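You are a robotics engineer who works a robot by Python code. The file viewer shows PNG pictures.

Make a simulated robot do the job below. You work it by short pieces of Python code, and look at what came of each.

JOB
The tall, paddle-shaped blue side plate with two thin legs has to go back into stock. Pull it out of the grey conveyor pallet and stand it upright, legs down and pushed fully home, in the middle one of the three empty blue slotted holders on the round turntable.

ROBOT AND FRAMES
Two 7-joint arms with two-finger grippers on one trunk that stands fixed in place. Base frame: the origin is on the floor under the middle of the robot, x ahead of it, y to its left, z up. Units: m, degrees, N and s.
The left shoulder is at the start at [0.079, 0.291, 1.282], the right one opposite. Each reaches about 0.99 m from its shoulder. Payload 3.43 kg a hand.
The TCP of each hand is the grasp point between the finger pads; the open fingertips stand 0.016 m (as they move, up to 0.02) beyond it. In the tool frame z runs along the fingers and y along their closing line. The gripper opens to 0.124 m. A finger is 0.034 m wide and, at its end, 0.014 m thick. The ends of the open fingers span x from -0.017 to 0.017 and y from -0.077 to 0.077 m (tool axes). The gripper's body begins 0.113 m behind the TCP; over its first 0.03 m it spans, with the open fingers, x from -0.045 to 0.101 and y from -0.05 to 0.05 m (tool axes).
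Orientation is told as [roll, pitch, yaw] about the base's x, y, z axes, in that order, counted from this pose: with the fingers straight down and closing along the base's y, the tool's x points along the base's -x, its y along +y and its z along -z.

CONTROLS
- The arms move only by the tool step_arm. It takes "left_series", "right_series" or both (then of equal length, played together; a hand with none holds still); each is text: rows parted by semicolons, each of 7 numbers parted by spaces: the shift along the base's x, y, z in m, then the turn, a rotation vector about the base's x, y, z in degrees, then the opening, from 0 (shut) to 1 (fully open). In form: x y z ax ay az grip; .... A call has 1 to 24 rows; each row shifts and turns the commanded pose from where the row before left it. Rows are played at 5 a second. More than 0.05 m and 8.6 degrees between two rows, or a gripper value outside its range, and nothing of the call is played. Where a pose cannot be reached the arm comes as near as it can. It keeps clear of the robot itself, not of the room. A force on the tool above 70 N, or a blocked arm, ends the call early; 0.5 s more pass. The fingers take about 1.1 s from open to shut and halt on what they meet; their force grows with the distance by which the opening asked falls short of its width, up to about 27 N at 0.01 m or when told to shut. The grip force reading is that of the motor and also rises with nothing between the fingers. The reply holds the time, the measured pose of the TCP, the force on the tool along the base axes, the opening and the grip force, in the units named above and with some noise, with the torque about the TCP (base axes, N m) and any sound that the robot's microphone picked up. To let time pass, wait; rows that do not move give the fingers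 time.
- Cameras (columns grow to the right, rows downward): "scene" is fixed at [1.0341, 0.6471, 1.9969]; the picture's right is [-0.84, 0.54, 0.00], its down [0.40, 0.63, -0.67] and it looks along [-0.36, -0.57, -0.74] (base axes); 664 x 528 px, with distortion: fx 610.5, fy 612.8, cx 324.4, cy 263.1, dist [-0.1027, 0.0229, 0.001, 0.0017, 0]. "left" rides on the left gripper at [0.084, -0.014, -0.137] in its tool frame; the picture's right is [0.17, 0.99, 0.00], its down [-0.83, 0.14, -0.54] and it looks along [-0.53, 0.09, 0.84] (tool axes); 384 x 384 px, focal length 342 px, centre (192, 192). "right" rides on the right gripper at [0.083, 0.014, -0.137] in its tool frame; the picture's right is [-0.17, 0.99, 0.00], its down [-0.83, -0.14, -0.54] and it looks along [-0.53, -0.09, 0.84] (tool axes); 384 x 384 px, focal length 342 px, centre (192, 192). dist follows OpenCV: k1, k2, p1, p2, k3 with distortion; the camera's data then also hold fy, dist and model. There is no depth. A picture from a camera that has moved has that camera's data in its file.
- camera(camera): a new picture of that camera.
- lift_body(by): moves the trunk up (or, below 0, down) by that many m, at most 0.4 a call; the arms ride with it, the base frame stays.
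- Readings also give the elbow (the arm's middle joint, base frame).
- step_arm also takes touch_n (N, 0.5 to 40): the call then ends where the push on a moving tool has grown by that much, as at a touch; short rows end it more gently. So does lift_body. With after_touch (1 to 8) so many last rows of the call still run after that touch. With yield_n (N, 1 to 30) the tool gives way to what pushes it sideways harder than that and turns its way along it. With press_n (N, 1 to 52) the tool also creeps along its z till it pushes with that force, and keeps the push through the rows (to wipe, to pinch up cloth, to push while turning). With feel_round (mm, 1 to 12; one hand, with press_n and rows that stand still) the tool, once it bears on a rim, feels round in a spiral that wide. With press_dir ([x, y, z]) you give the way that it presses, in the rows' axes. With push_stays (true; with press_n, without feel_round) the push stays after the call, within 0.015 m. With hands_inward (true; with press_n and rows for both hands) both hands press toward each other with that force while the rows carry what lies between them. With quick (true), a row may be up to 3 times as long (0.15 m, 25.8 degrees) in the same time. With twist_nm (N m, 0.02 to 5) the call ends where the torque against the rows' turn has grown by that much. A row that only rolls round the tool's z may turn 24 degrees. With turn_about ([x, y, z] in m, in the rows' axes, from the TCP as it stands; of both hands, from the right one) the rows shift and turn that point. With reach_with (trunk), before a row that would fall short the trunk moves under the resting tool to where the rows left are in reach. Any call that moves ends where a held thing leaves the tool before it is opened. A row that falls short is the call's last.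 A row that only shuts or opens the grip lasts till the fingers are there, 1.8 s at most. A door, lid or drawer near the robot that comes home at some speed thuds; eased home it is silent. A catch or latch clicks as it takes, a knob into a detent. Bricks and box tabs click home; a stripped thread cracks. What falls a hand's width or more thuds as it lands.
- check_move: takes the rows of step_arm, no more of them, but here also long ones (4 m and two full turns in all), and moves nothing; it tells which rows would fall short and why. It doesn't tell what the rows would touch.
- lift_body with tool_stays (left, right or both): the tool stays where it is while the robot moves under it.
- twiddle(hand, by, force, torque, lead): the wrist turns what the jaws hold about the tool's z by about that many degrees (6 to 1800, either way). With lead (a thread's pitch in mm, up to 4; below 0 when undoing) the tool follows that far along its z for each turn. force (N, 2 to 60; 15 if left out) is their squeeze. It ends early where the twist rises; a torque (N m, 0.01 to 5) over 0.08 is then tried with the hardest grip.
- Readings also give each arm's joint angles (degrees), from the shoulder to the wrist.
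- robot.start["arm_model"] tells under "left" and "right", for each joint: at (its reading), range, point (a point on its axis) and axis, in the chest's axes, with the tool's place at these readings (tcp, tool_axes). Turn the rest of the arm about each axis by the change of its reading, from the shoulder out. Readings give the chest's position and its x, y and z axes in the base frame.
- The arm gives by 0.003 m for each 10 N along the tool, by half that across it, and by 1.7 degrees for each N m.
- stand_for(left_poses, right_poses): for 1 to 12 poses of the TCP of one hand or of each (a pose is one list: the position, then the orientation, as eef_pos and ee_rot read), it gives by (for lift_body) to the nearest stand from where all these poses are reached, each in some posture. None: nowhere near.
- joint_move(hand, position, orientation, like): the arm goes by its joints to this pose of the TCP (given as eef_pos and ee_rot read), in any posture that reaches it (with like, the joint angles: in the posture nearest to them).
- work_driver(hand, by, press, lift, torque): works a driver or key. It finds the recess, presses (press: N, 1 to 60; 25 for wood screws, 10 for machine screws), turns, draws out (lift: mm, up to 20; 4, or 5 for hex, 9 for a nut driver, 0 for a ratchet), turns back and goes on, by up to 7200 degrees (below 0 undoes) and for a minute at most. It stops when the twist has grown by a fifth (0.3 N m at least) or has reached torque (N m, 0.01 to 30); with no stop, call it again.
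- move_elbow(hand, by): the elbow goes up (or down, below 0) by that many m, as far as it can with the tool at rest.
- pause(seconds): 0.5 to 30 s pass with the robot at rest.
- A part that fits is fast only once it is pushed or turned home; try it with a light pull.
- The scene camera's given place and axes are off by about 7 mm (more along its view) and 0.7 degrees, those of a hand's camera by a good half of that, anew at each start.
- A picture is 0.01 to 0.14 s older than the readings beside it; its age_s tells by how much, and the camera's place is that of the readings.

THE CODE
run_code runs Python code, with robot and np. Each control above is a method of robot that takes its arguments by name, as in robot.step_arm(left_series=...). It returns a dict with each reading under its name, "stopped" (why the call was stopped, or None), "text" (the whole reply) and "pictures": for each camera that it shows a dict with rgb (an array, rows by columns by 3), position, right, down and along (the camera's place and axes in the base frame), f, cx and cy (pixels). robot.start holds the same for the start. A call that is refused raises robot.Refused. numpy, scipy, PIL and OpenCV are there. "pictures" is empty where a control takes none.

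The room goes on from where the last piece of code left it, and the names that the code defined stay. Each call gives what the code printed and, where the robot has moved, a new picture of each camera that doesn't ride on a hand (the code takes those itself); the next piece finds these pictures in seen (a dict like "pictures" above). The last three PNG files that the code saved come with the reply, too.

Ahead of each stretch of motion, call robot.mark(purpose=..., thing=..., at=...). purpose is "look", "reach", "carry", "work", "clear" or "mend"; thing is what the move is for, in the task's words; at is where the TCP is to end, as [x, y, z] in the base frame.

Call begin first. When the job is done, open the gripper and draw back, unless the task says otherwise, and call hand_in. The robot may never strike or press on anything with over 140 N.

Request:
begin()

```text
The code runs in /workdir/runs/start0.
t: 0.0
left_eef_pos: [0.5762, 0.1338, 1.1926]
left_ee_rot: [0.0, 0.0, -0.1]
left_ft_force: [0.7, -0.5, 0.4]
left_ft_torque: [0.04, -0.01, 0.03]
left_finger_gap: 0.1241
left_gripper_force: 0.1
left_joint angles: [156.2, 13.5, -109.8, 85.7, -83.6, 37.2, 157.8]
left_elbow: [0.3889, 0.3499, 1.5061]
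right_eef_pos: [0.5827, -0.3589, 1.2072]
right_ee_rot: [0.2, -0.3, 0.0]
right_ft_force: [0.0, 0.8, 0.2]
right_ft_torque: [-0.01, -0.04, 0.01]
right_finger_gap: 0.124
right_gripper_force: 0.1
right_joint angles: [-13.7, 146.7, 51.5, 88.5, -83.6, 38.4, 133.9]
right_elbow: [0.3187, -0.4824, 1.5166]
trunk travel left (down, up): [-0.438, 0.153]
chest position: [0.0615, -0.0006, 1.2917]
chest axes: [[0.8794, 0.0, -0.4761], [0.0, 1.0, 0.0], [0.4761, 0.0, 0.8794]]
at 0 s; pictures: scene
```

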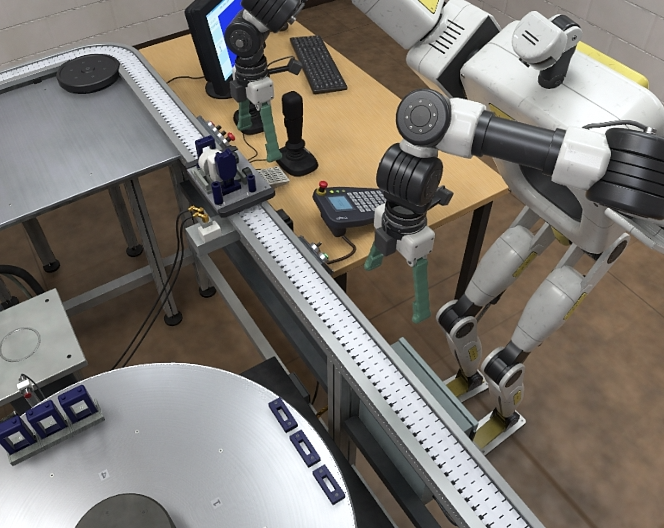

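```python
from PIL import Image
import cv2
print(robot.start.keys())
print(robot.start['arm_model'])
pics={}
for c in ['scene','left','right']:
    r=robot.camera(camera=c)
    p=r['pictures'][c]; pics[c]=p
    print(c,{k:v for k,v in p.items() if k!='rgb'})
s=pics['scene']['rgb']
Image.fromarray(s[120:240,170:290]).resize((960,960),Image.BICUBIC).save('a.png')
Image.fromarray(s[380:520,240:380]).resize((980,980),Image.BICUBIC).save('b.png')
Image.fromarray(np.hstack([pics['left']['rgb'],pics['right']['rgb']])).resize((1536,768),Image.BICUBIC).save('c.png')
```

```text
dict_keys(['stopped', 'text', 't', 'left_eef_pos', 'left_ee_rot', 'left_ft_force', 'left_ft_torque', 'left_finger_gap', 'left_gripper_force', 'left_joint angles', 'left_elbow', 'right_eef_pos', 'right_ee_rot', 'right_ft_force', 'right_ft_torque', 'right_finger_gap', 'right_gripper_force', 'right_joint angles', 'right_elbow', 'trunk travel left (down, up)', 'chest position', 'chest axes', 'pictures', 'arm_model'])
{'left': {'at': [156.2, 13.46, -109.8, 85.65, -83.65, 37.16, 157.77], 'range': [[-66.0, 170.0], [-23.0, 147.0], [-147.0, 147.0], [2.0, 144.0], [-84.0, 84.0], [-115.0, 115.0], [-172.0, 172.0]], 'point': [[0.02, 0.2161, 0.0], [0.02, 0.291, 0.0], [0.0653, 0.3178, 0.1027], [0.1838, 0.3512, 0.3444], [0.3128, 0.1149, 0.4088], [0.3827, 0.1332, 0.3739], [0.4089, 0.1332, 0.3256]], 'axis': [[0.0, -1.0, 0.0], [-0.915, 0.0, 0.4035], [-0.3925, -0.2328, -0.8898], [0.829, 0.3294, -0.4518], [-0.3611, -0.3015, -0.8824], [-0.3326, 0.9257, -0.1802], [-0.4761, 0.0001, 0.8794]], 'slides': [False, False, False, False, False, False, False], 'tcp': [0.4994, 0.1332, 0.1585], 'tool_axes': [[-0.8794, 0.0001, -0.4761], [0.0002, 1.0, 0.0], [0.4761, -0.0001, -0.8794]]}, 'right': {'at': [-13.73, 146.68, 51.53, 88.5, -83.65, 38.44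, 133.9], 'range': [[-66.0, 170.0], [-23.0, 147.0], [-147.0, 147.0], [2.0, 144.0], [-84.0, 84.0], [-115.0, 115.0], [-172.0, 172.0]], 'point': [[0.02, -0.216, 0.0], [0.02, -0.291, 0.0], [0.0429, -0.3544, 0.0937], [0.119, -0.4814, 0.321], [0.3203, -0.3237, 0.4269], [0.3808, -0.3595, 0.3882], [0.4072, -0.3593, 0.3399]], 'axis': [[0.0, -1.0, 0.0], [-0.9714, 0.0, 0.2373], [0.1983, -0.5494, 0.8117], [-0.6795, 0.5198, 0.5178], [0.1798, -0.5662, 0.8044], [0.6318, 0.6933, 0.3468], [0.4789, 0.0028, -0.8779]], 'slides': [False, False, False, False, False, False, False], 'tcp': [0.4982, -0.3588, 0.1731], 'tool_axes': [[-0.8779, 0.0001, -0.4789], [-0.0012, 1.0, 0.0025], [0.4789, 0.0028, -0.8779]]}}
scene {'position': array([1.0341, 0.6471, 1.9969]), 'right': array([-0.8442,  0.536 ,  0.    ]), 'down': array([ 0.3969,  0.6251, -0.6722]), 'along': array([-0.3603, -0.5674, -0.7404]), 'f': 610.5, 'cx': 324.4, 'cy': 263.1, 'fy': 612.8, 'dist': array([-0.1027,  0.0229,  0.001 ,  0.0017,  0.    ]), 'model': 'radial', 'age_s': 0.02}
left {'position': array([0.494 , 0.1186, 1.3294]), 'right': array([-0.1655,  0.9862,  0.0011]), 'down': array([0.83  , 0.1387, 0.5402]), 'along': array([ 0.5327,  0.0903, -0.8415]), 'f': 341.5, 'cx': 192.0, 'cy': 192.0, 'age_s': 0.041}
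right {'position': array([ 0.4981, -0.3457,  1.3426]), 'right': array([0.1671, 0.9859, 0.0032]), 'down': array([ 0.8289, -0.1423,  0.541 ]), 'along': array([ 0.5339, -0.0879, -0.8411]), 'f': 341.5, 'cx': 192.0, 'cy': 192.0, 'age_s': 0.02}
at 0 s; pictures: a.png, b.png, c.png
```

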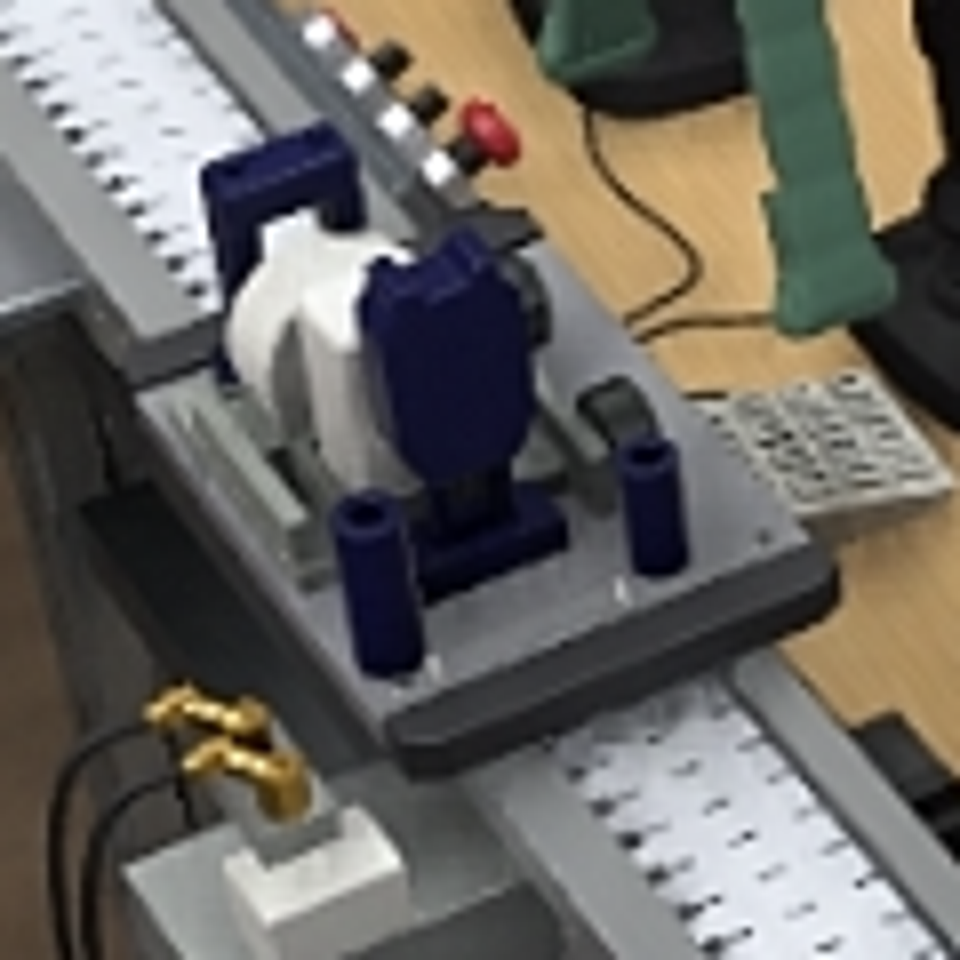

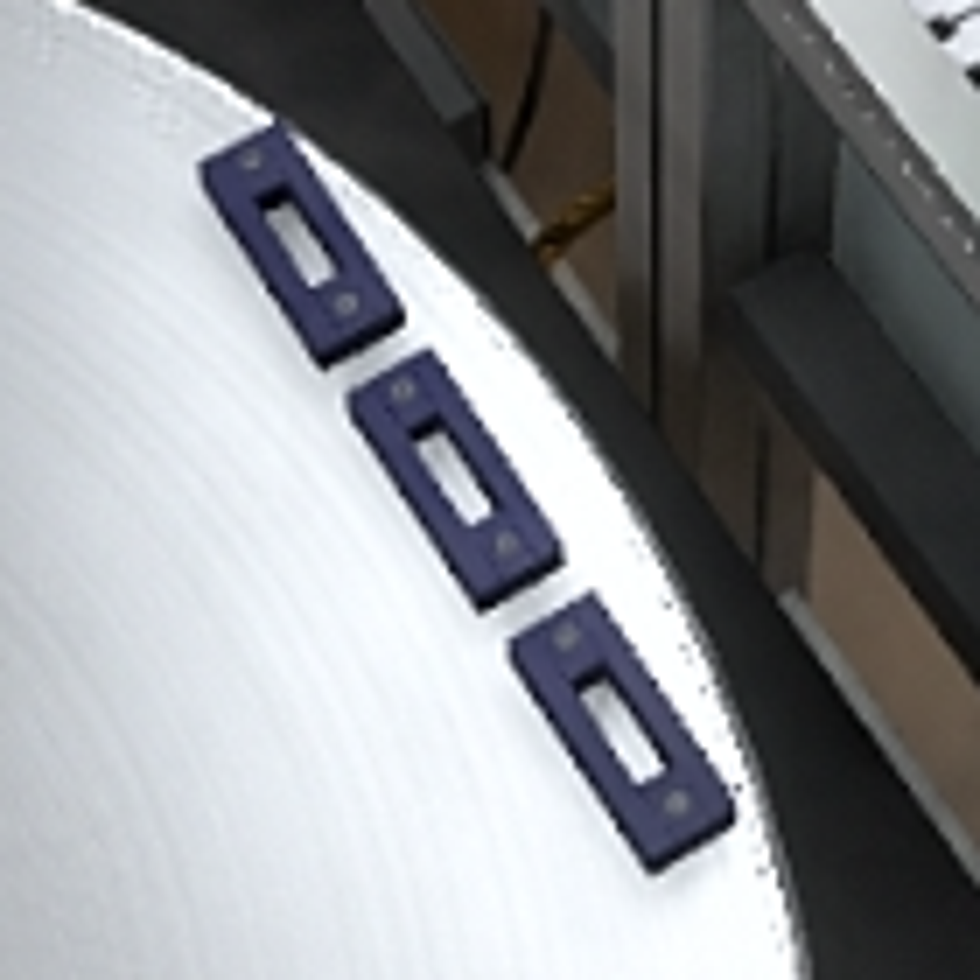

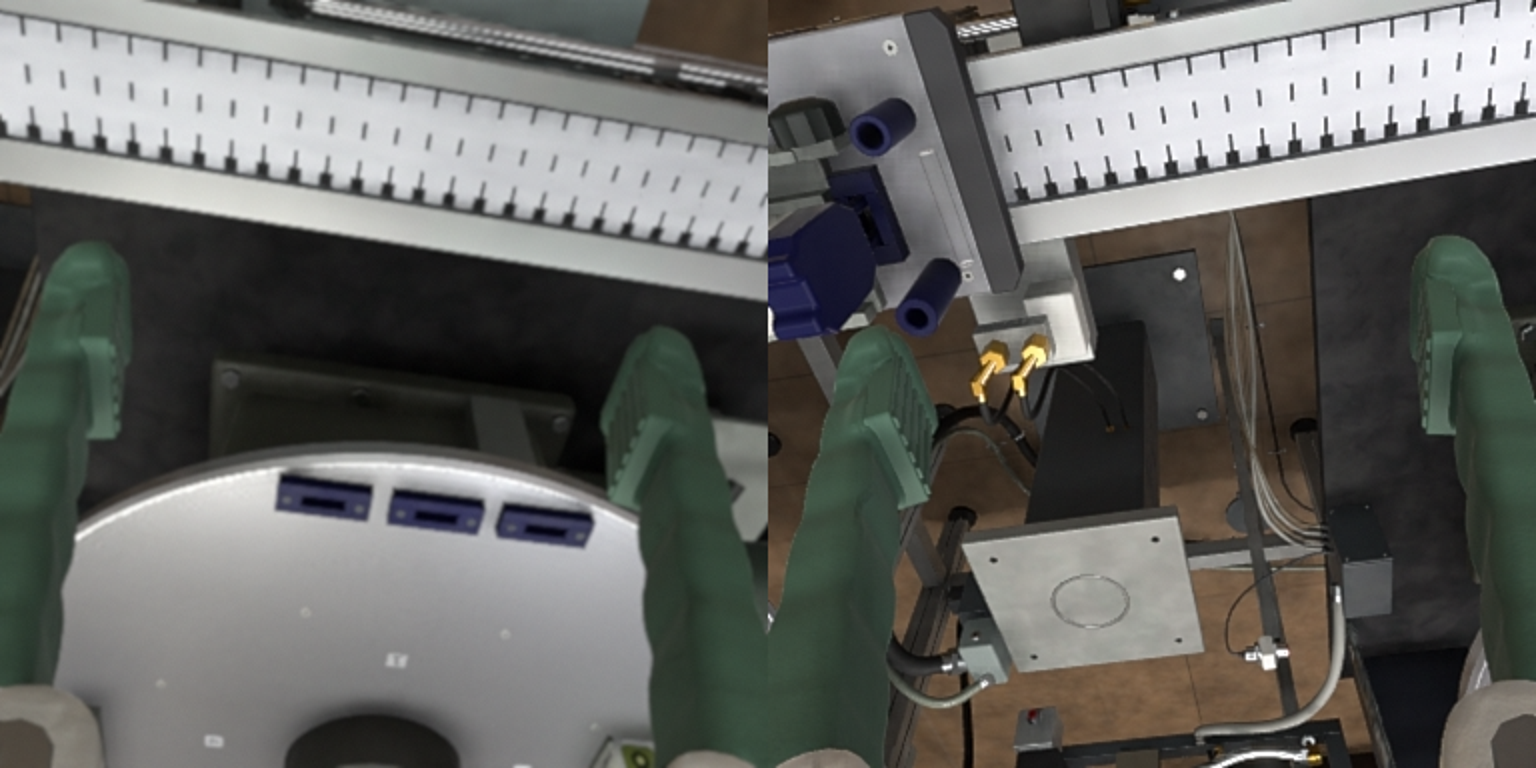

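```python
def grab(c,n=6):
    ims=[];ps=[]
    for i in range(n):
        p=robot.camera(camera=c)['pictures'][c]; ims.append(p['rgb'].astype(float)); ps.append(p)
    q=dict(ps[-1]); q['rgb']=np.mean(ims,0)
    for k in ['position','right','down','along']: q[k]=np.mean([p[k] for p in ps],0)
    return q
def crop(p,x0,y0,x1,y1,s,name=None,gamma=1.0,grid=0):
    im=p['rgb'][y0:y1,x0:x1]
    im=(255*(np.clip(im,0,255)/255.)**gamma).astype(np.float32)
    im=cv2.resize(im,None,fx=s,fy=s,interpolation=cv2.INTER_CUBIC)
    im=np.ascontiguousarray(np.clip(im,0,255).astype(np.uint8))
    if grid:
        for x in range((x0//grid+1)*grid,x1,grid):
            X=int((x-x0+.5)*s); cv2.line(im,(X,0),(X,10),(255,255,0),1); cv2.putText(im,str(x),(X-12,22),0,.4,(255,255,0),1)
        for y in range((y0//grid+1)*grid,y1,grid):
            Y=int((y-y0+.5)*s); cv2.line(im,(0,Y),(10,Y),(255,255,0),1); cv2.putText(im,str(y),(12,Y+4),0,.4,(255,255,0),1)
    if name: Image.fromarray(im).save(name)
    return im
def ray(p,u,v):
    fy=p.get('fy',p['f'])
    if 'dist' in p:
        K=np.array([[p['f'],0,p['cx']],[0,fy,p['cy']],[0,0,1]])
        x,y=cv2.undistortPoints(np.array([[[u,v]]],float),K,np.array(p['dist']))[0,0]
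    else: x,y=(u-p['cx'])/p['f'],(v-p['cy'])/fy
    d=p['along']+x*p['right']+y*p['down']
    return np.array(p['position']),d/np.linalg.norm(d)
def proj(p,X):
    d=np.array(X,float)-p['position']
    c=np.stack([d@p['right'],d@p['down'],d@p['along']],-1)
    fy=p.get('fy',p['f'])
    if 'dist' in p:
        K=np.array([[p['f'],0,p['cx']],[0,fy,p['cy']],[0,0,1]])
        o=cv2.projectPoints(c.reshape(-1,3),np.zeros(3),np.zeros(3),K,np.array(p['dist']))[0].reshape(c.shape[:-1]+(2,))
        return o
    return np.stack([p['cx']+p['f']*c[...,0]/c[...,2],p['cy']+fy*c[...,1]/c[...,2]],-1)
def tri(obs):
    A=np.zeros((3,3));b=np.zeros(3);rs=[]
    for p,u,v in obs:
        o,d=ray(p,u,v);M=np.eye(3)-np.outer(d,d);A+=M;b+=M@o;rs.append((o,M))
    X=np.linalg.solve(A,b)
    return X.round(4),[round(float(np.linalg.norm(M@(X-o))),4) for o,M in rs]
def onz(p,u,v,z):
    o,d=ray(p,u,v);return o+d*(z-o[2])/d[2]
np.set_printoptions(suppress=True,precision=4,linewidth=150)
S0=grab('scene',10);L0=grab('left',10);R0=grab('right',10)
crop(S0,185,130,265,215,12,'a.png',0.6,5)
crop(L0,130,225,305,285,8,'b.png',0.7,10)
crop(R0,0,20,140,185,7,'c.png',0.6,10)
```

```text
at 0 s; pictures: a.png, b.png, c.png
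```

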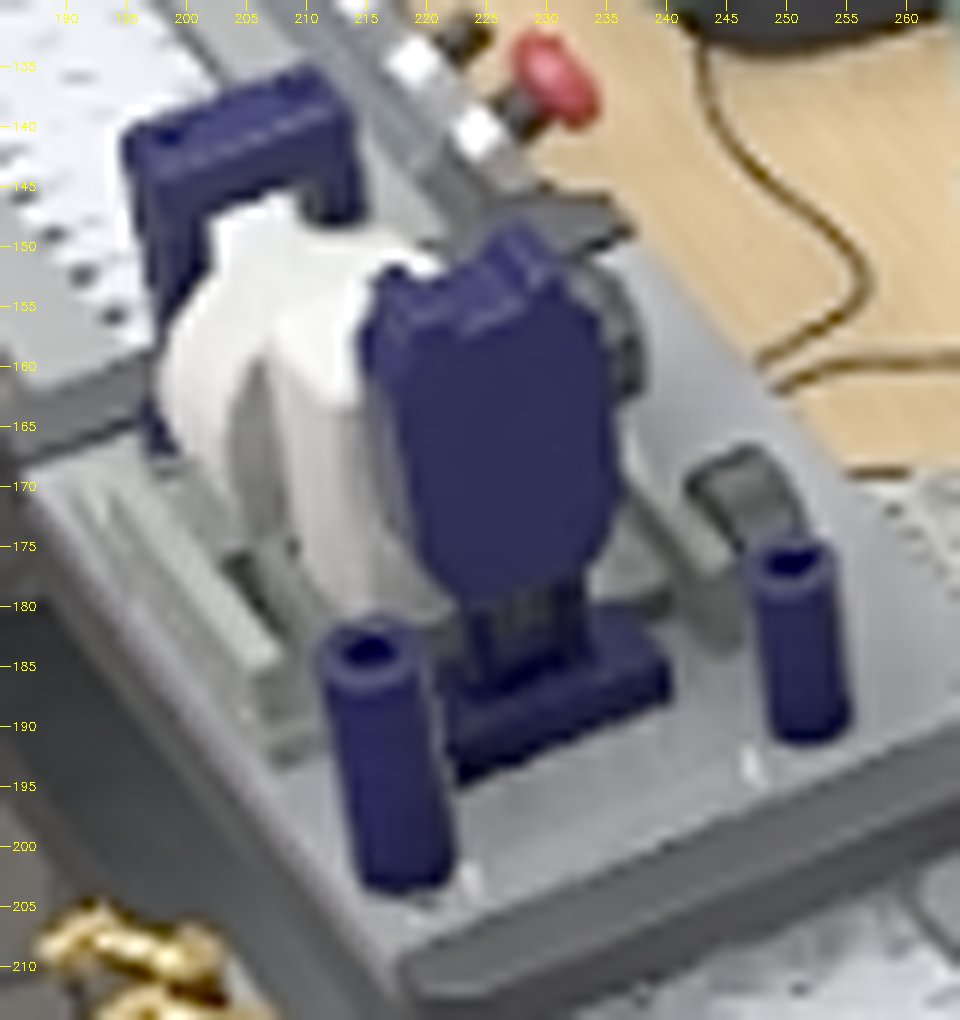

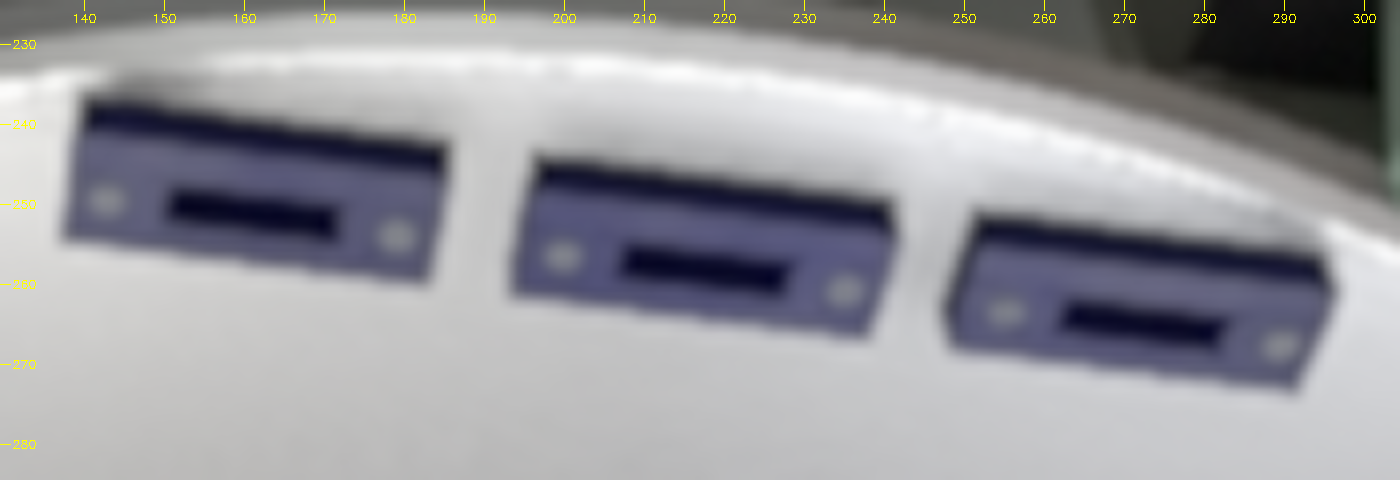

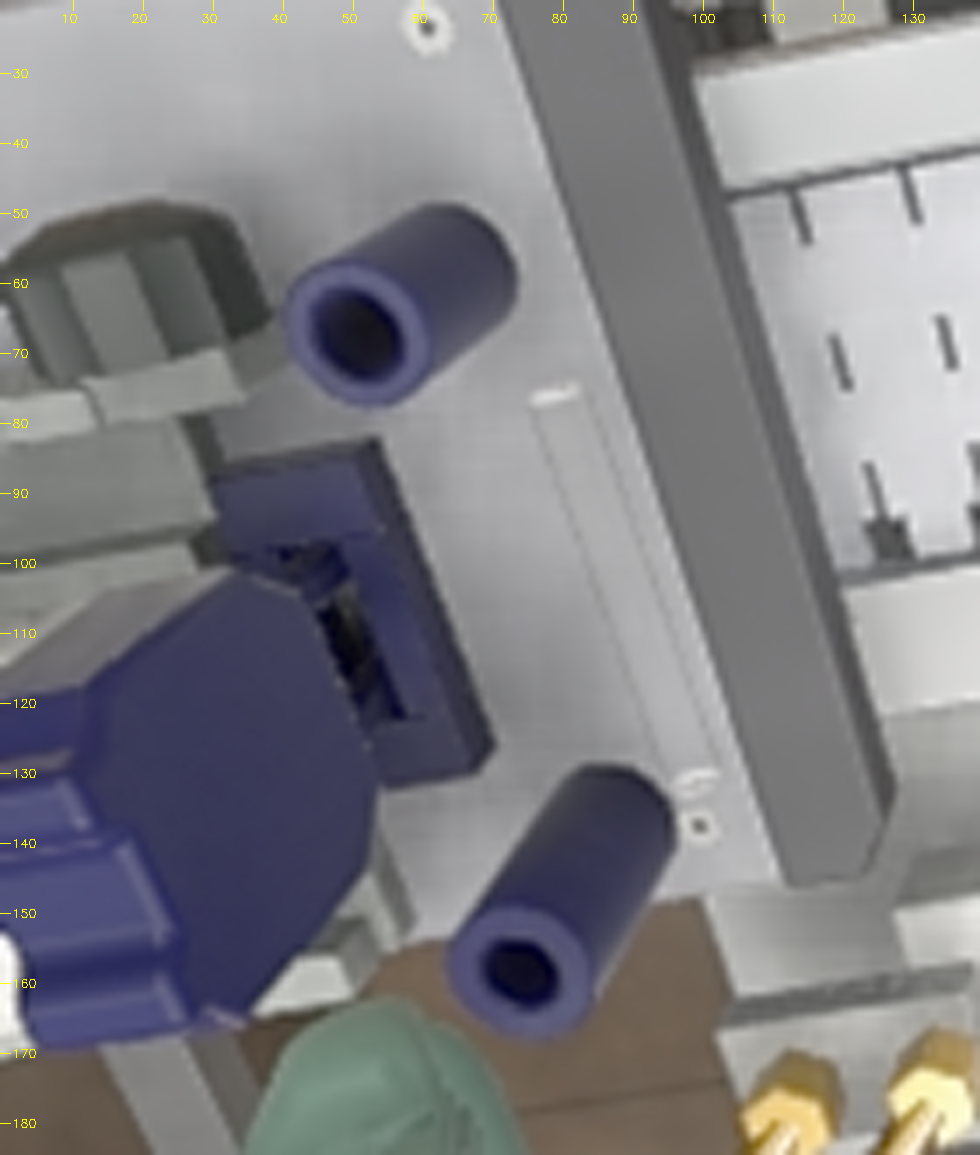

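```python
sb=lambda X,Y:(240+X/7-.5,380+Y/7-.5)
scr_s=[sb(252,160),sb(346,302),sb(403,389),sb(505,543),sb(567,637),sb(677,802)]
lb=lambda X,Y:(130+X/8-.5,225+Y/8-.5)
scr_l=[lb(106,201),lb(397,236),lb(564,257),lb(845,291),lb(1006,312),lb(1280,345)]
for a,b in zip(scr_s,scr_l): print(tri([(S0,*a),(L0,*b)]))
sa=lambda X,Y:(185+X/12-.5,130+Y/12-.5)
rc=lambda X,Y:(X/7-.5,20+Y/7-.5)
for n,a,b in [('tube far',sa(370,650),rc(521,970)),('tube near',sa(790,562),rc(358,333)),('holder corner near top',sa(672,668),rc(362,452)),('holder far top',sa(452,745),rc(478,768)),('mark1',sa(750,765),rc(555,395)),('mark2',sa(472,878),rc(697,778)),('plate top a',sa(455,322),rc(170,945)),('plate top b',sa(505,303),rc(125,845)),('plate top c',sa(398,315),rc(182,1030))]:
    print(n,tri([(S0,*a),(R0,*b)]))
crop(S0,0,360,130,480,8,'a.png',0.6,10)
crop(S0,280,420,330,475,18,'b.png',0.7,5)
crop(S0,0,0,664,528,2,'c.png',0.8,50)
```

```text
(array([0.8081, 0.1113, 0.9861]), [0.0066, 0.0066])
(array([0.8083, 0.1603, 0.9854]), [0.0067, 0.0067])
(array([0.8087, 0.1892, 0.9849]), [0.0069, 0.0069])
(array([0.809 , 0.2386, 0.9841]), [0.0073, 0.0073])
(array([0.8094, 0.2676, 0.9837]), [0.0076, 0.0076])
(array([0.8097, 0.3173, 0.9832]), [0.0076, 0.0076])
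tube far (array([ 0.6408, -0.4953,  1.0048]), [0.0075, 0.0075])
tube near (array([ 0.5471, -0.4905,  0.9881]), [0.0082, 0.0082])
holder corner near top (array([ 0.5694, -0.5104,  0.9551]), [0.0086, 0.0086])
holder far top (array([ 0.6222, -0.5093,  0.9595]), [0.0085, 0.0085])
mark1 (array([ 0.5671, -0.4801,  0.9477]), [0.0088, 0.0088])
mark2 (array([ 0.6338, -0.4775,  0.95  ]), [0.0079, 0.0079])
plate top a (array([ 0.6044, -0.5106,  1.0651]), [0.0065, 0.0065])
plate top b (array([ 0.5918, -0.5125,  1.0627]), [0.0058, 0.0058])
plate top c (array([ 0.615 , -0.5125,  1.0695]), [0.0056, 0.0056])
at 0 s; pictures: a.png, b.png, c.png
```

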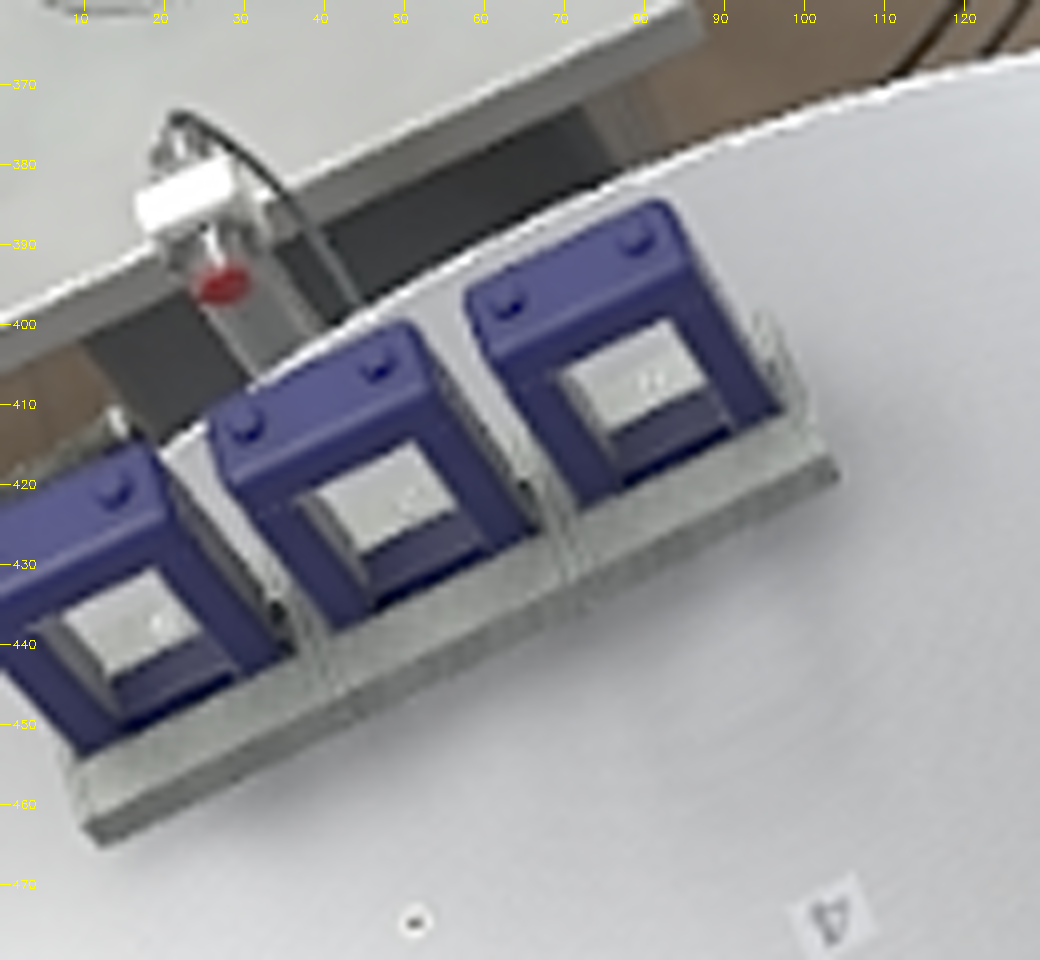

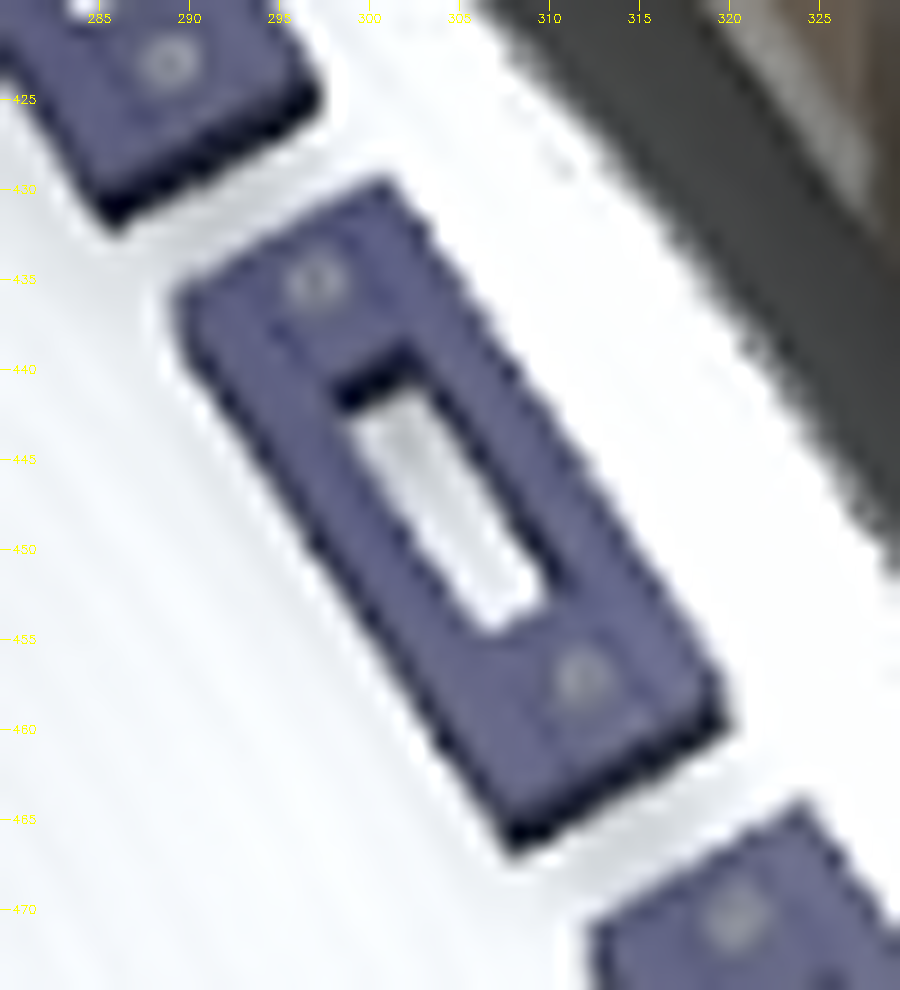

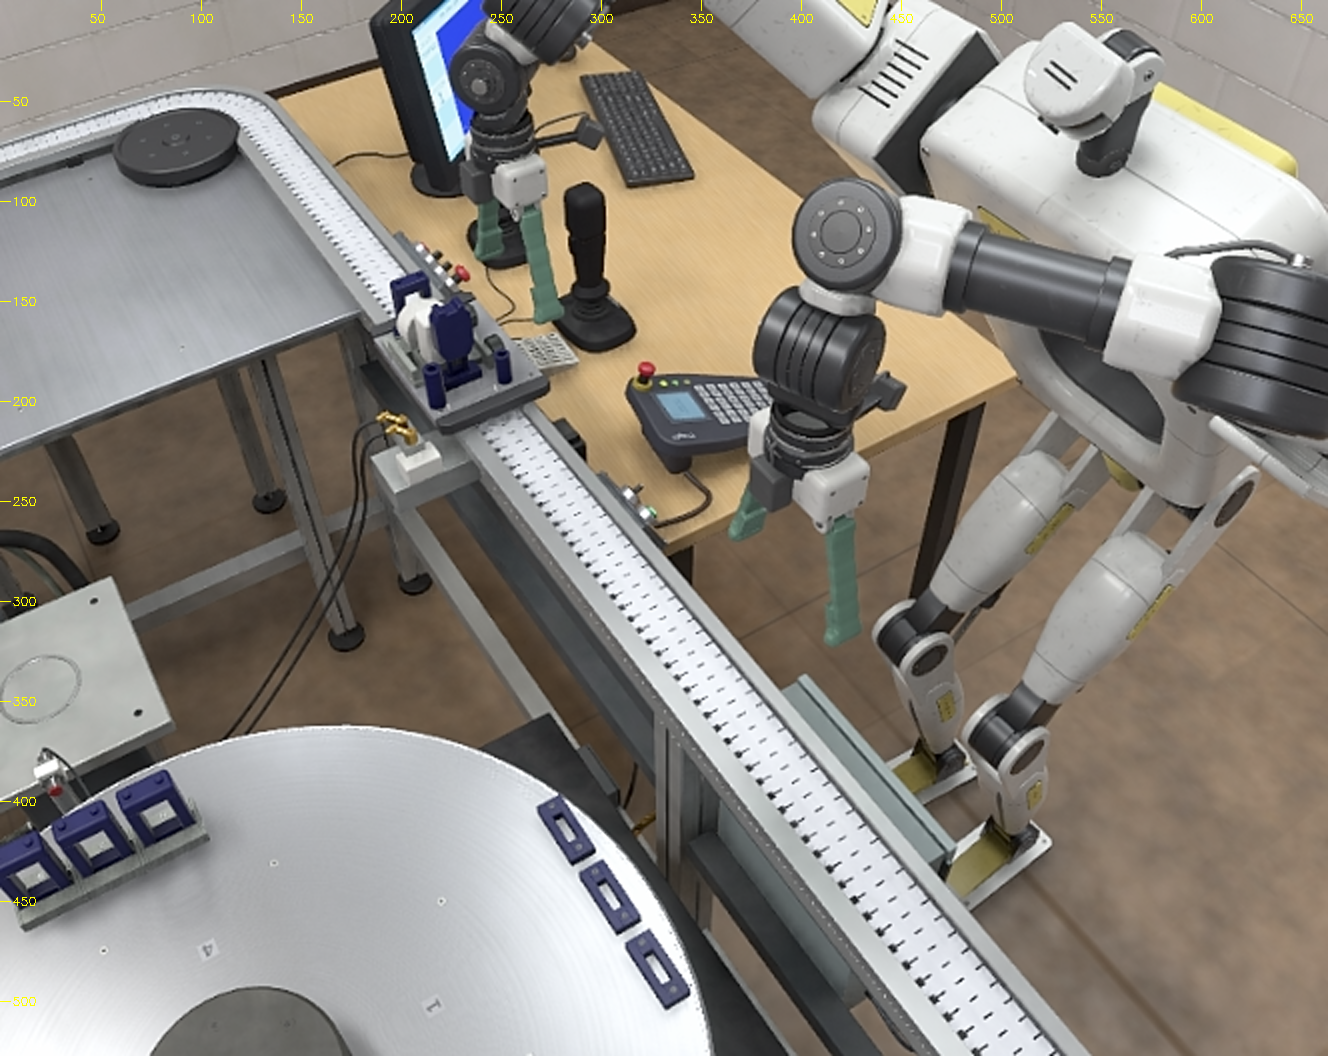

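```python
from scipy.spatial.transform import Rotation as Rot
Rb=np.diag([-1.,1,-1])
def Rof(rpy): return Rot.from_euler('xyz',rpy,degrees=True).as_matrix()@Rb
def rpyof(R): return Rot.from_matrix(R@Rb).as_euler('xyz',degrees=True)
for name,y0,y1 in [('b',0,90),('b2',0,-90),('a',-90,0),('a2',90,0)]:
    for th in [0,15,30,45]:
        P=[[0.6,-0.52,1.05,0,-th,y0],[0.6,-0.52,1.12,0,-th,y0]];Q=[[0.81,0.214,1.08,0,-th,y1],[0.81,0.214,1.12,0,-th,y1]]
        out=[]
        for ps in (P,Q,P+Q):
            try:
                r=robot.stand_for(right_poses=ps); out.append(r.get('by',r['text']))
            except Exception as e: out.append(str(e))
        try:
            r=robot.stand_for(left_poses=P+Q); out.append(r.get('by',r['text']))
        except Exception as e: out.append(str(e))
        print(name,th,out)
print(r['text'])
```

```text
b 0 [0.0, None, None, None]
b 15 [0.0, None, None, None]
b 30 [0.0, None, None, None]
b 45 [0.0, None, None, None]
b2 0 [0.0, None, None, None]
b2 15 [0.0, None, None, None]
b2 30 [0.0, None, None, None]
b2 45 [0.0, None, None, None]
a 0 [0.0, None, None, None]
a 15 [0.0, None, None, None]
a 30 [None, None, None, None]
a 45 [None, None, None, None]
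a2 0 [0.0, None, None, None]
a2 15 [0.0, None, None, None]
a2 30 [0.0, None, None, None]
a2 45 [-0.1, None, None, None]
by: None
at 0 s; pictures: scene
```

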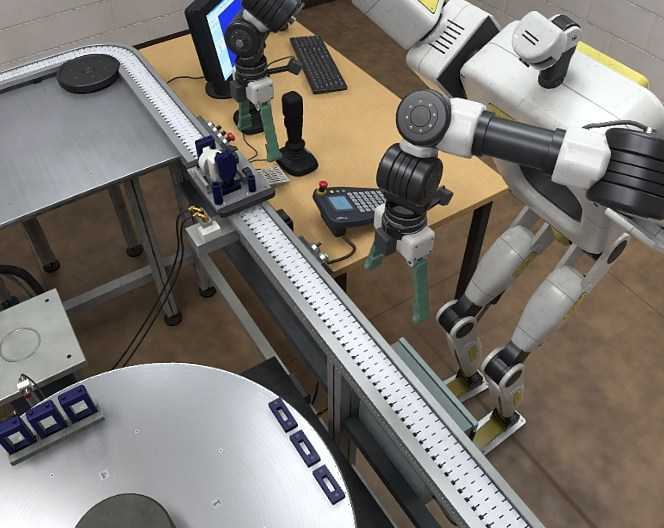

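```python
def sf(hand,ps):
    try:
        r=robot.stand_for(**{hand+'_poses':[[float(v) for v in p] for p in ps]}); return r['by']
    except Exception as e: return str(e)
print('right at holder')
for th in [45,60,75,90]:
    print(th,[(yw,sf('right',[[0.81,0.214,1.09,0,-th,yw]])) for yw in [0,30,60,90]])
print('left at pallet')
for th in [45,60,75,90]:
    print(th,[(yw,sf('left',[[0.6,-0.52,1.06,0,-th,yw]])) for yw in [0,-30,-60,-90]])
print('left at holder')
for th in [0,15,30,45,60,75,90]:
    print(th,[(yw,sf('left',[[0.81,0.214,1.06,0,-th,yw],[0.81,0.214,1.12,0,-th,yw]])) for yw in [0,90,-90,180]])
m=robot.start['arm_model']['right'];P=np.array(m['point'])
print(np.linalg.norm(P[3]-P[1]),np.linalg.norm(P[5]-P[3]),np.linalg.norm(m['tcp']-P[5]))
```

```text
right at holder
45 [(0, None), (30, None), (60, None), (90, None)]
60 [(0, None), (30, None), (60, -0.1), (90, None)]
75 [(0, None), (30, None), (60, -0.2), (90, None)]
90 [(0, None), (30, 0.0), (60, -0.4), (90, None)]
left at pallet
45 [(0, None), (-30, None), (-60, None), (-90, None)]
60 [(0, None), (-30, None), (-60, None), (-90, None)]
75 [(0, None), (-30, None), (-60, None), (-90, None)]
90 [(0, None), (-30, None), (-60, None), (-90, None)]
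left at holder
0 [(0, None), (90, None), (-90, None), (180, None)]
15 [(0, 0.0), (90, None), (-90, None), (180, None)]
30 [(0, -0.1), (90, None), (-90, None), (180, None)]
45 [(0, 0.0), (90, None), (-90, None), (180, None)]
60 [(0, 0.0), (90, None), (-90, None), (180, None)]
75 [(0, 0.0), (90, None), (-90, None), (180, None)]
90 [(0, 0.0), (90, None), (-90, -0.3), (180, None)]
0.38612712932400906 0.29650411464261334 0.24505358597661855
at 0 s; pictures: scene
```

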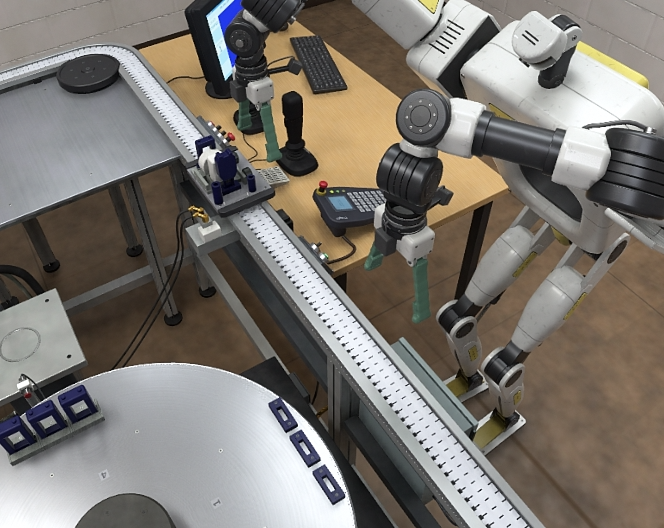

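```python
def state(n=5):
    rs=[robot.camera(camera='scene') for i in range(n)]
    return rs
r=robot.camera(camera='right'); print(r.keys()); print(r['text'])
cmd={h:dict(p=np.array(robot.start[h+'_eef_pos']),R=Rof(robot.start[h+'_ee_rot']),g=1.0) for h in ['left','right']}
def fmt(rows): return '; '.join(' '.join(f'{v:.5f}' for v in r) for r in rows)
def longrows(h,way):
    p,R=cmd[h]['p'],cmd[h]['R'];rows=[]
    for q,rpy,g in way:
        R2=Rof(rpy);rows.append([*(np.array(q)-p),*Rot.from_matrix(R2@R.T).as_rotvec(degrees=True),g]);p,R=np.array(q),R2
    return rows
for th in [0,20]:
  for ph in [45,60]:
    r=robot.check_move(right_series=fmt(longrows('right',[([0.58,-0.52,1.15],[0,-th,0],.4),([0.6,-0.52,1.05],[0,-th,0],.4),([0.6,-0.52,1.15],[0,-th,0],.4),([0.62,-0.08,1.17],[0,-th,ph],.4)])))
    print(th,ph,r['text'])
for th in [45,60]:
  for ph in [45,60]:
    r=robot.check_move(left_series=fmt(longrows('left',[([0.56,0.0,1.17],[0,-th,ph-90],.7),([0.62,-0.08,1.13],[0,-th,ph-90],.7),([0.81,0.214,1.1],[0,-th,0],.4),([0.81,0.214,1.04],[0,-th,0],.4)])))
    print(th,ph,r['text'])
```

```text
dict_keys(['stopped', 'text', 'taken', 'pictures'])
taken
0 45 right hand would fall short: row 4 (row 4: joint 2, 5 at its end (1 is at the shoulder); short by 0.259 m and 26.0 degrees; another posture of the arm reaches the last pose; with reach_with the robot looks for a place from which the rows are in reach)
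0 60 right hand would fall short: row 4 (row 4: joint 2, 5 at its end (1 is at the shoulder); short by 0.259 m and 35.0 degrees; another posture of the arm reaches the last pose; with reach_with the robot looks for a place from which the rows are in reach)
20 45 right hand would fall short: row 4 (row 4: joint 2 at its end (1 is at the shoulder); short by 0.093 m and 10.0 degrees; another posture of the arm reaches the last pose; with reach_with the robot looks for a place from which the rows are in reach)
20 60 right hand would fall short: row 4 (row 4: joint 2 at its end (1 is at the shoulder); short by 0.083 m and 12.0 degrees; another posture of the arm reaches the last pose; with reach_with the robot looks for a place from which the rows are in reach)
45 45 every row is in reach
45 60 every row is in reach
60 45 every row is in reach
60 60 every row is in reach
at 0 s; pictures: scene
```

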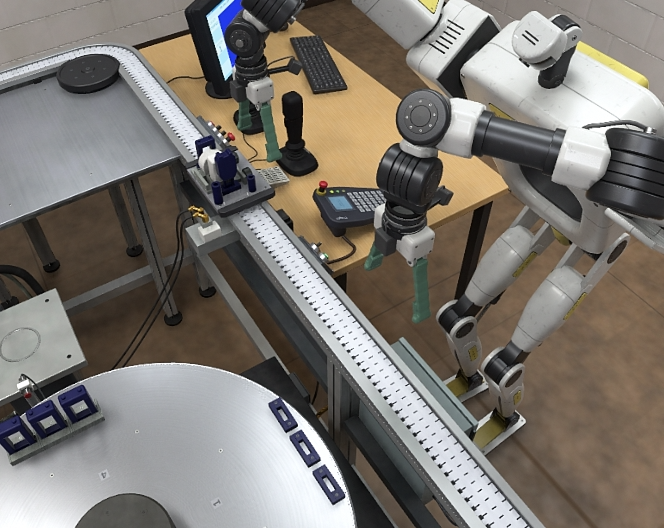

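```python
def E(ax,d): return Rot.from_euler(ax,d,degrees=True).as_matrix()
def ok(t): return 'every row' in t
import itertools,time
t0=time.time()
for th in [0,25]:
  for pos in [(0.6,-0.2,1.17),(0.6,-0.1,1.17),(0.6,0.0,1.17)]:
    line=[]
    for ph,ro in [(0,20),(0,35),(30,0),(30,20),(30,35),(50,0),(50,20),(50,35)]:
        W=E('z',ph)@E('x',ro)
        RR=W@Rof([0,-th,0]);RL=W@Rof([0,-55,-90]);pl=np.array(pos)+W@[0,0,-0.04]
        a=robot.check_move(right_series=fmt(longrows('right',[([0.58,-0.52,1.15],[0,-th,0],.4),([0.6,-0.52,1.05],[0,-th,0],.4),([0.6,-0.52,1.15],[0,-th,0],.4),(pos,rpyof(RR),.4)])))['text']
        b=robot.check_move(left_series=fmt(longrows('left',[(pl-0.08*RL[:,2],rpyof(RL),.7),(pl,rpyof(RL),.7),([0.81,0.214,1.1],[0,-55,0],.4),([0.81,0.214,1.04],[0,-55,0],.4)])))['text']
        line.append(f"{ph},{ro}:{int(ok(a))}{int(ok(b))}")
    print(th,pos,line)
print(time.time()-t0)
```

```text
0 (0.6, -0.2, 1.17) ['0,20:11', '0,35:10', '30,0:01', '30,20:01', '30,35:00', '50,0:01', '50,20:01', '50,35:00']
0 (0.6, -0.1, 1.17) ['0,20:01', '0,35:11', '30,0:01', '30,20:01', '30,35:01', '50,0:01', '50,20:01', '50,35:01']
0 (0.6, 0.0, 1.17) ['0,20:01', '0,35:01', '30,0:01', '30,20:01', '30,35:01', '50,0:01', '50,20:01', '50,35:01']
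25 (0.6, -0.2, 1.17) ['0,20:11', '0,35:10', '30,0:11', '30,20:11', '30,35:10', '50,0:11', '50,20:11', '50,35:10']
25 (0.6, -0.1, 1.17) ['0,20:01', '0,35:01', '30,0:01', '30,20:11', '30,35:11', '50,0:01', '50,20:11', '50,35:11']
25 (0.6, 0.0, 1.17) ['0,20:01', '0,35:01', '30,0:01', '30,20:01', '30,35:01', '50,0:01', '50,20:01', '50,35:01']
10.082299947738647
at 0 s; pictures: scene
```

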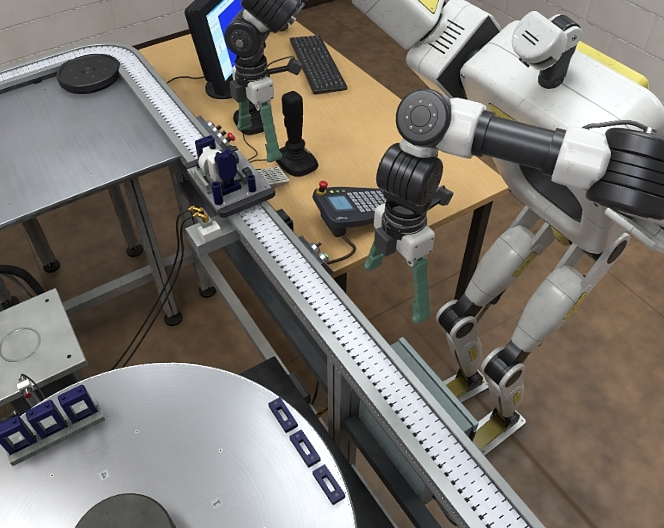

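```python
from scipy.spatial.transform import Slerp
def plan(h,way,n=None,vs=0.03,vr=5.5,ease=True):
    # way: list of (pos,R,g); smooth rows along the polyline
    Ps=[cmd[h]['p']]+[np.array(w[0],float) for w in way]
    Rs=[cmd[h]['R']]+[w[1] for w in way]; Gs=[cmd[h]['g']]+[w[2] for w in way]
    L=[max(np.linalg.norm(Ps[i+1]-Ps[i])/vs,np.degrees(Rot.from_matrix(Rs[i+1]@Rs[i].T).magnitude())/vr,1e-3) for i in range(len(way))]
    T=np.concatenate([[0],np.cumsum(L)])
    if n is None: n=int(min(24,max(2,np.ceil(T[-1]*1.3))))
    u=np.arange(n+1)/n
    s=(0.35*u+0.65*(3*u**2-2*u**3)) if ease else u
    s=np.clip(s*T[-1],0,T[-1])
    P=np.stack([np.interp(s,T,np.array(Ps)[:,k]) for k in range(3)],1);G=np.interp(s,T,Gs)
    RR=Slerp(T,Rot.from_matrix(np.array(Rs)))(s)
    return [[*(P[i+1]-P[i]),*(RR[i+1]*RR[i].inv()).as_rotvec(degrees=True),G[i+1]] for i in range(n)]
last=robot.start
def show(r,hs=('left','right')):
    print('t',r['t'],'stopped',r['stopped'])
    for h in hs:
        print(h,'pos',r[h+'_eef_pos'],'rot',r[h+'_ee_rot'],'F',r[h+'_ft_force'],'T',r[h+'_ft_torque'],'gap',r[h+'_finger_gap'],'gf',r[h+'_gripper_force'],'q',r[h+'_joint angles'])
    ex=[l for l in r['text'].split('\n') if not l.startswith(('left_','right_','t:','chest axes'))]
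    print(ex)
def go(left=None,right=None,n=None,vs=0.03,vr=5.5,ease=True,**kw):
    global last
    ws={h:w for h,w in [('left',left),('right',right)] if w}
    if n is None: n=max(len(plan(h,w,None,vs,vr)) for h,w in ws.items())
    a={h+'_series':fmt(plan(h,w,n,vs,vr,ease)) for h,w in ws.items()}
    c=robot.check_move(**a)['text']
    if not ok(c): print('NOT MOVED',c); return None
    r=robot.step_arm(**a,**kw); last=r
    for h,w in ws.items():
        if r['stopped']: cmd[h].update(p=np.array(r[h+'_eef_pos']),R=Rof(r[h+'_ee_rot']),g=w[-1][2])
        else: cmd[h].update(p=np.array(w[-1][0],float),R=w[-1][1],g=w[-1][2])
    show(r); return r
robot.mark(purpose='reach',thing='blue side plate',at=[0.585,-0.515,1.165])
r=go(right=[([0.585,-0.515,1.165],Rof([0,0,0]),0.7)])
R1=grab('right',8);S1=grab('scene',8);st1=r
crop(R1,0,0,384,384,3,'a.png',0.65,20)
crop(R1,110,20,270,220,6,'b.png',0.6,10)
```

```text
t 2.1 stopped None
left pos [0.5763, 0.134, 1.1926] rot [0.0, 0.0, -0.1] F [0.5, 0.7, -0.5] T [0.0, -0.03, 0.04] gap 0.1241 gf 0.1 q [156.2, 13.5, -109.8, 85.6, -83.7, 37.2, 157.8]
right pos [0.5838, -0.5149, 1.1643] rot [0.0, 0.0, 0.2] F [-0.8, -0.5, 0.8] T [0.01, 0.02, 0.0] gap 0.0866 gf 0.1 q [-9.9, 140.8, 28.9, 81.2, -74.4, 40.4, 116.3]
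["right joints allow a turn about the tool's z of: [60.0, -290.0]", 'trunk travel left (down, up): [-0.438, 0.153]', 'chest position: [0.0616, -0.0004, 1.2915]']
at 2 s; pictures: scene, a.png, b.png
```

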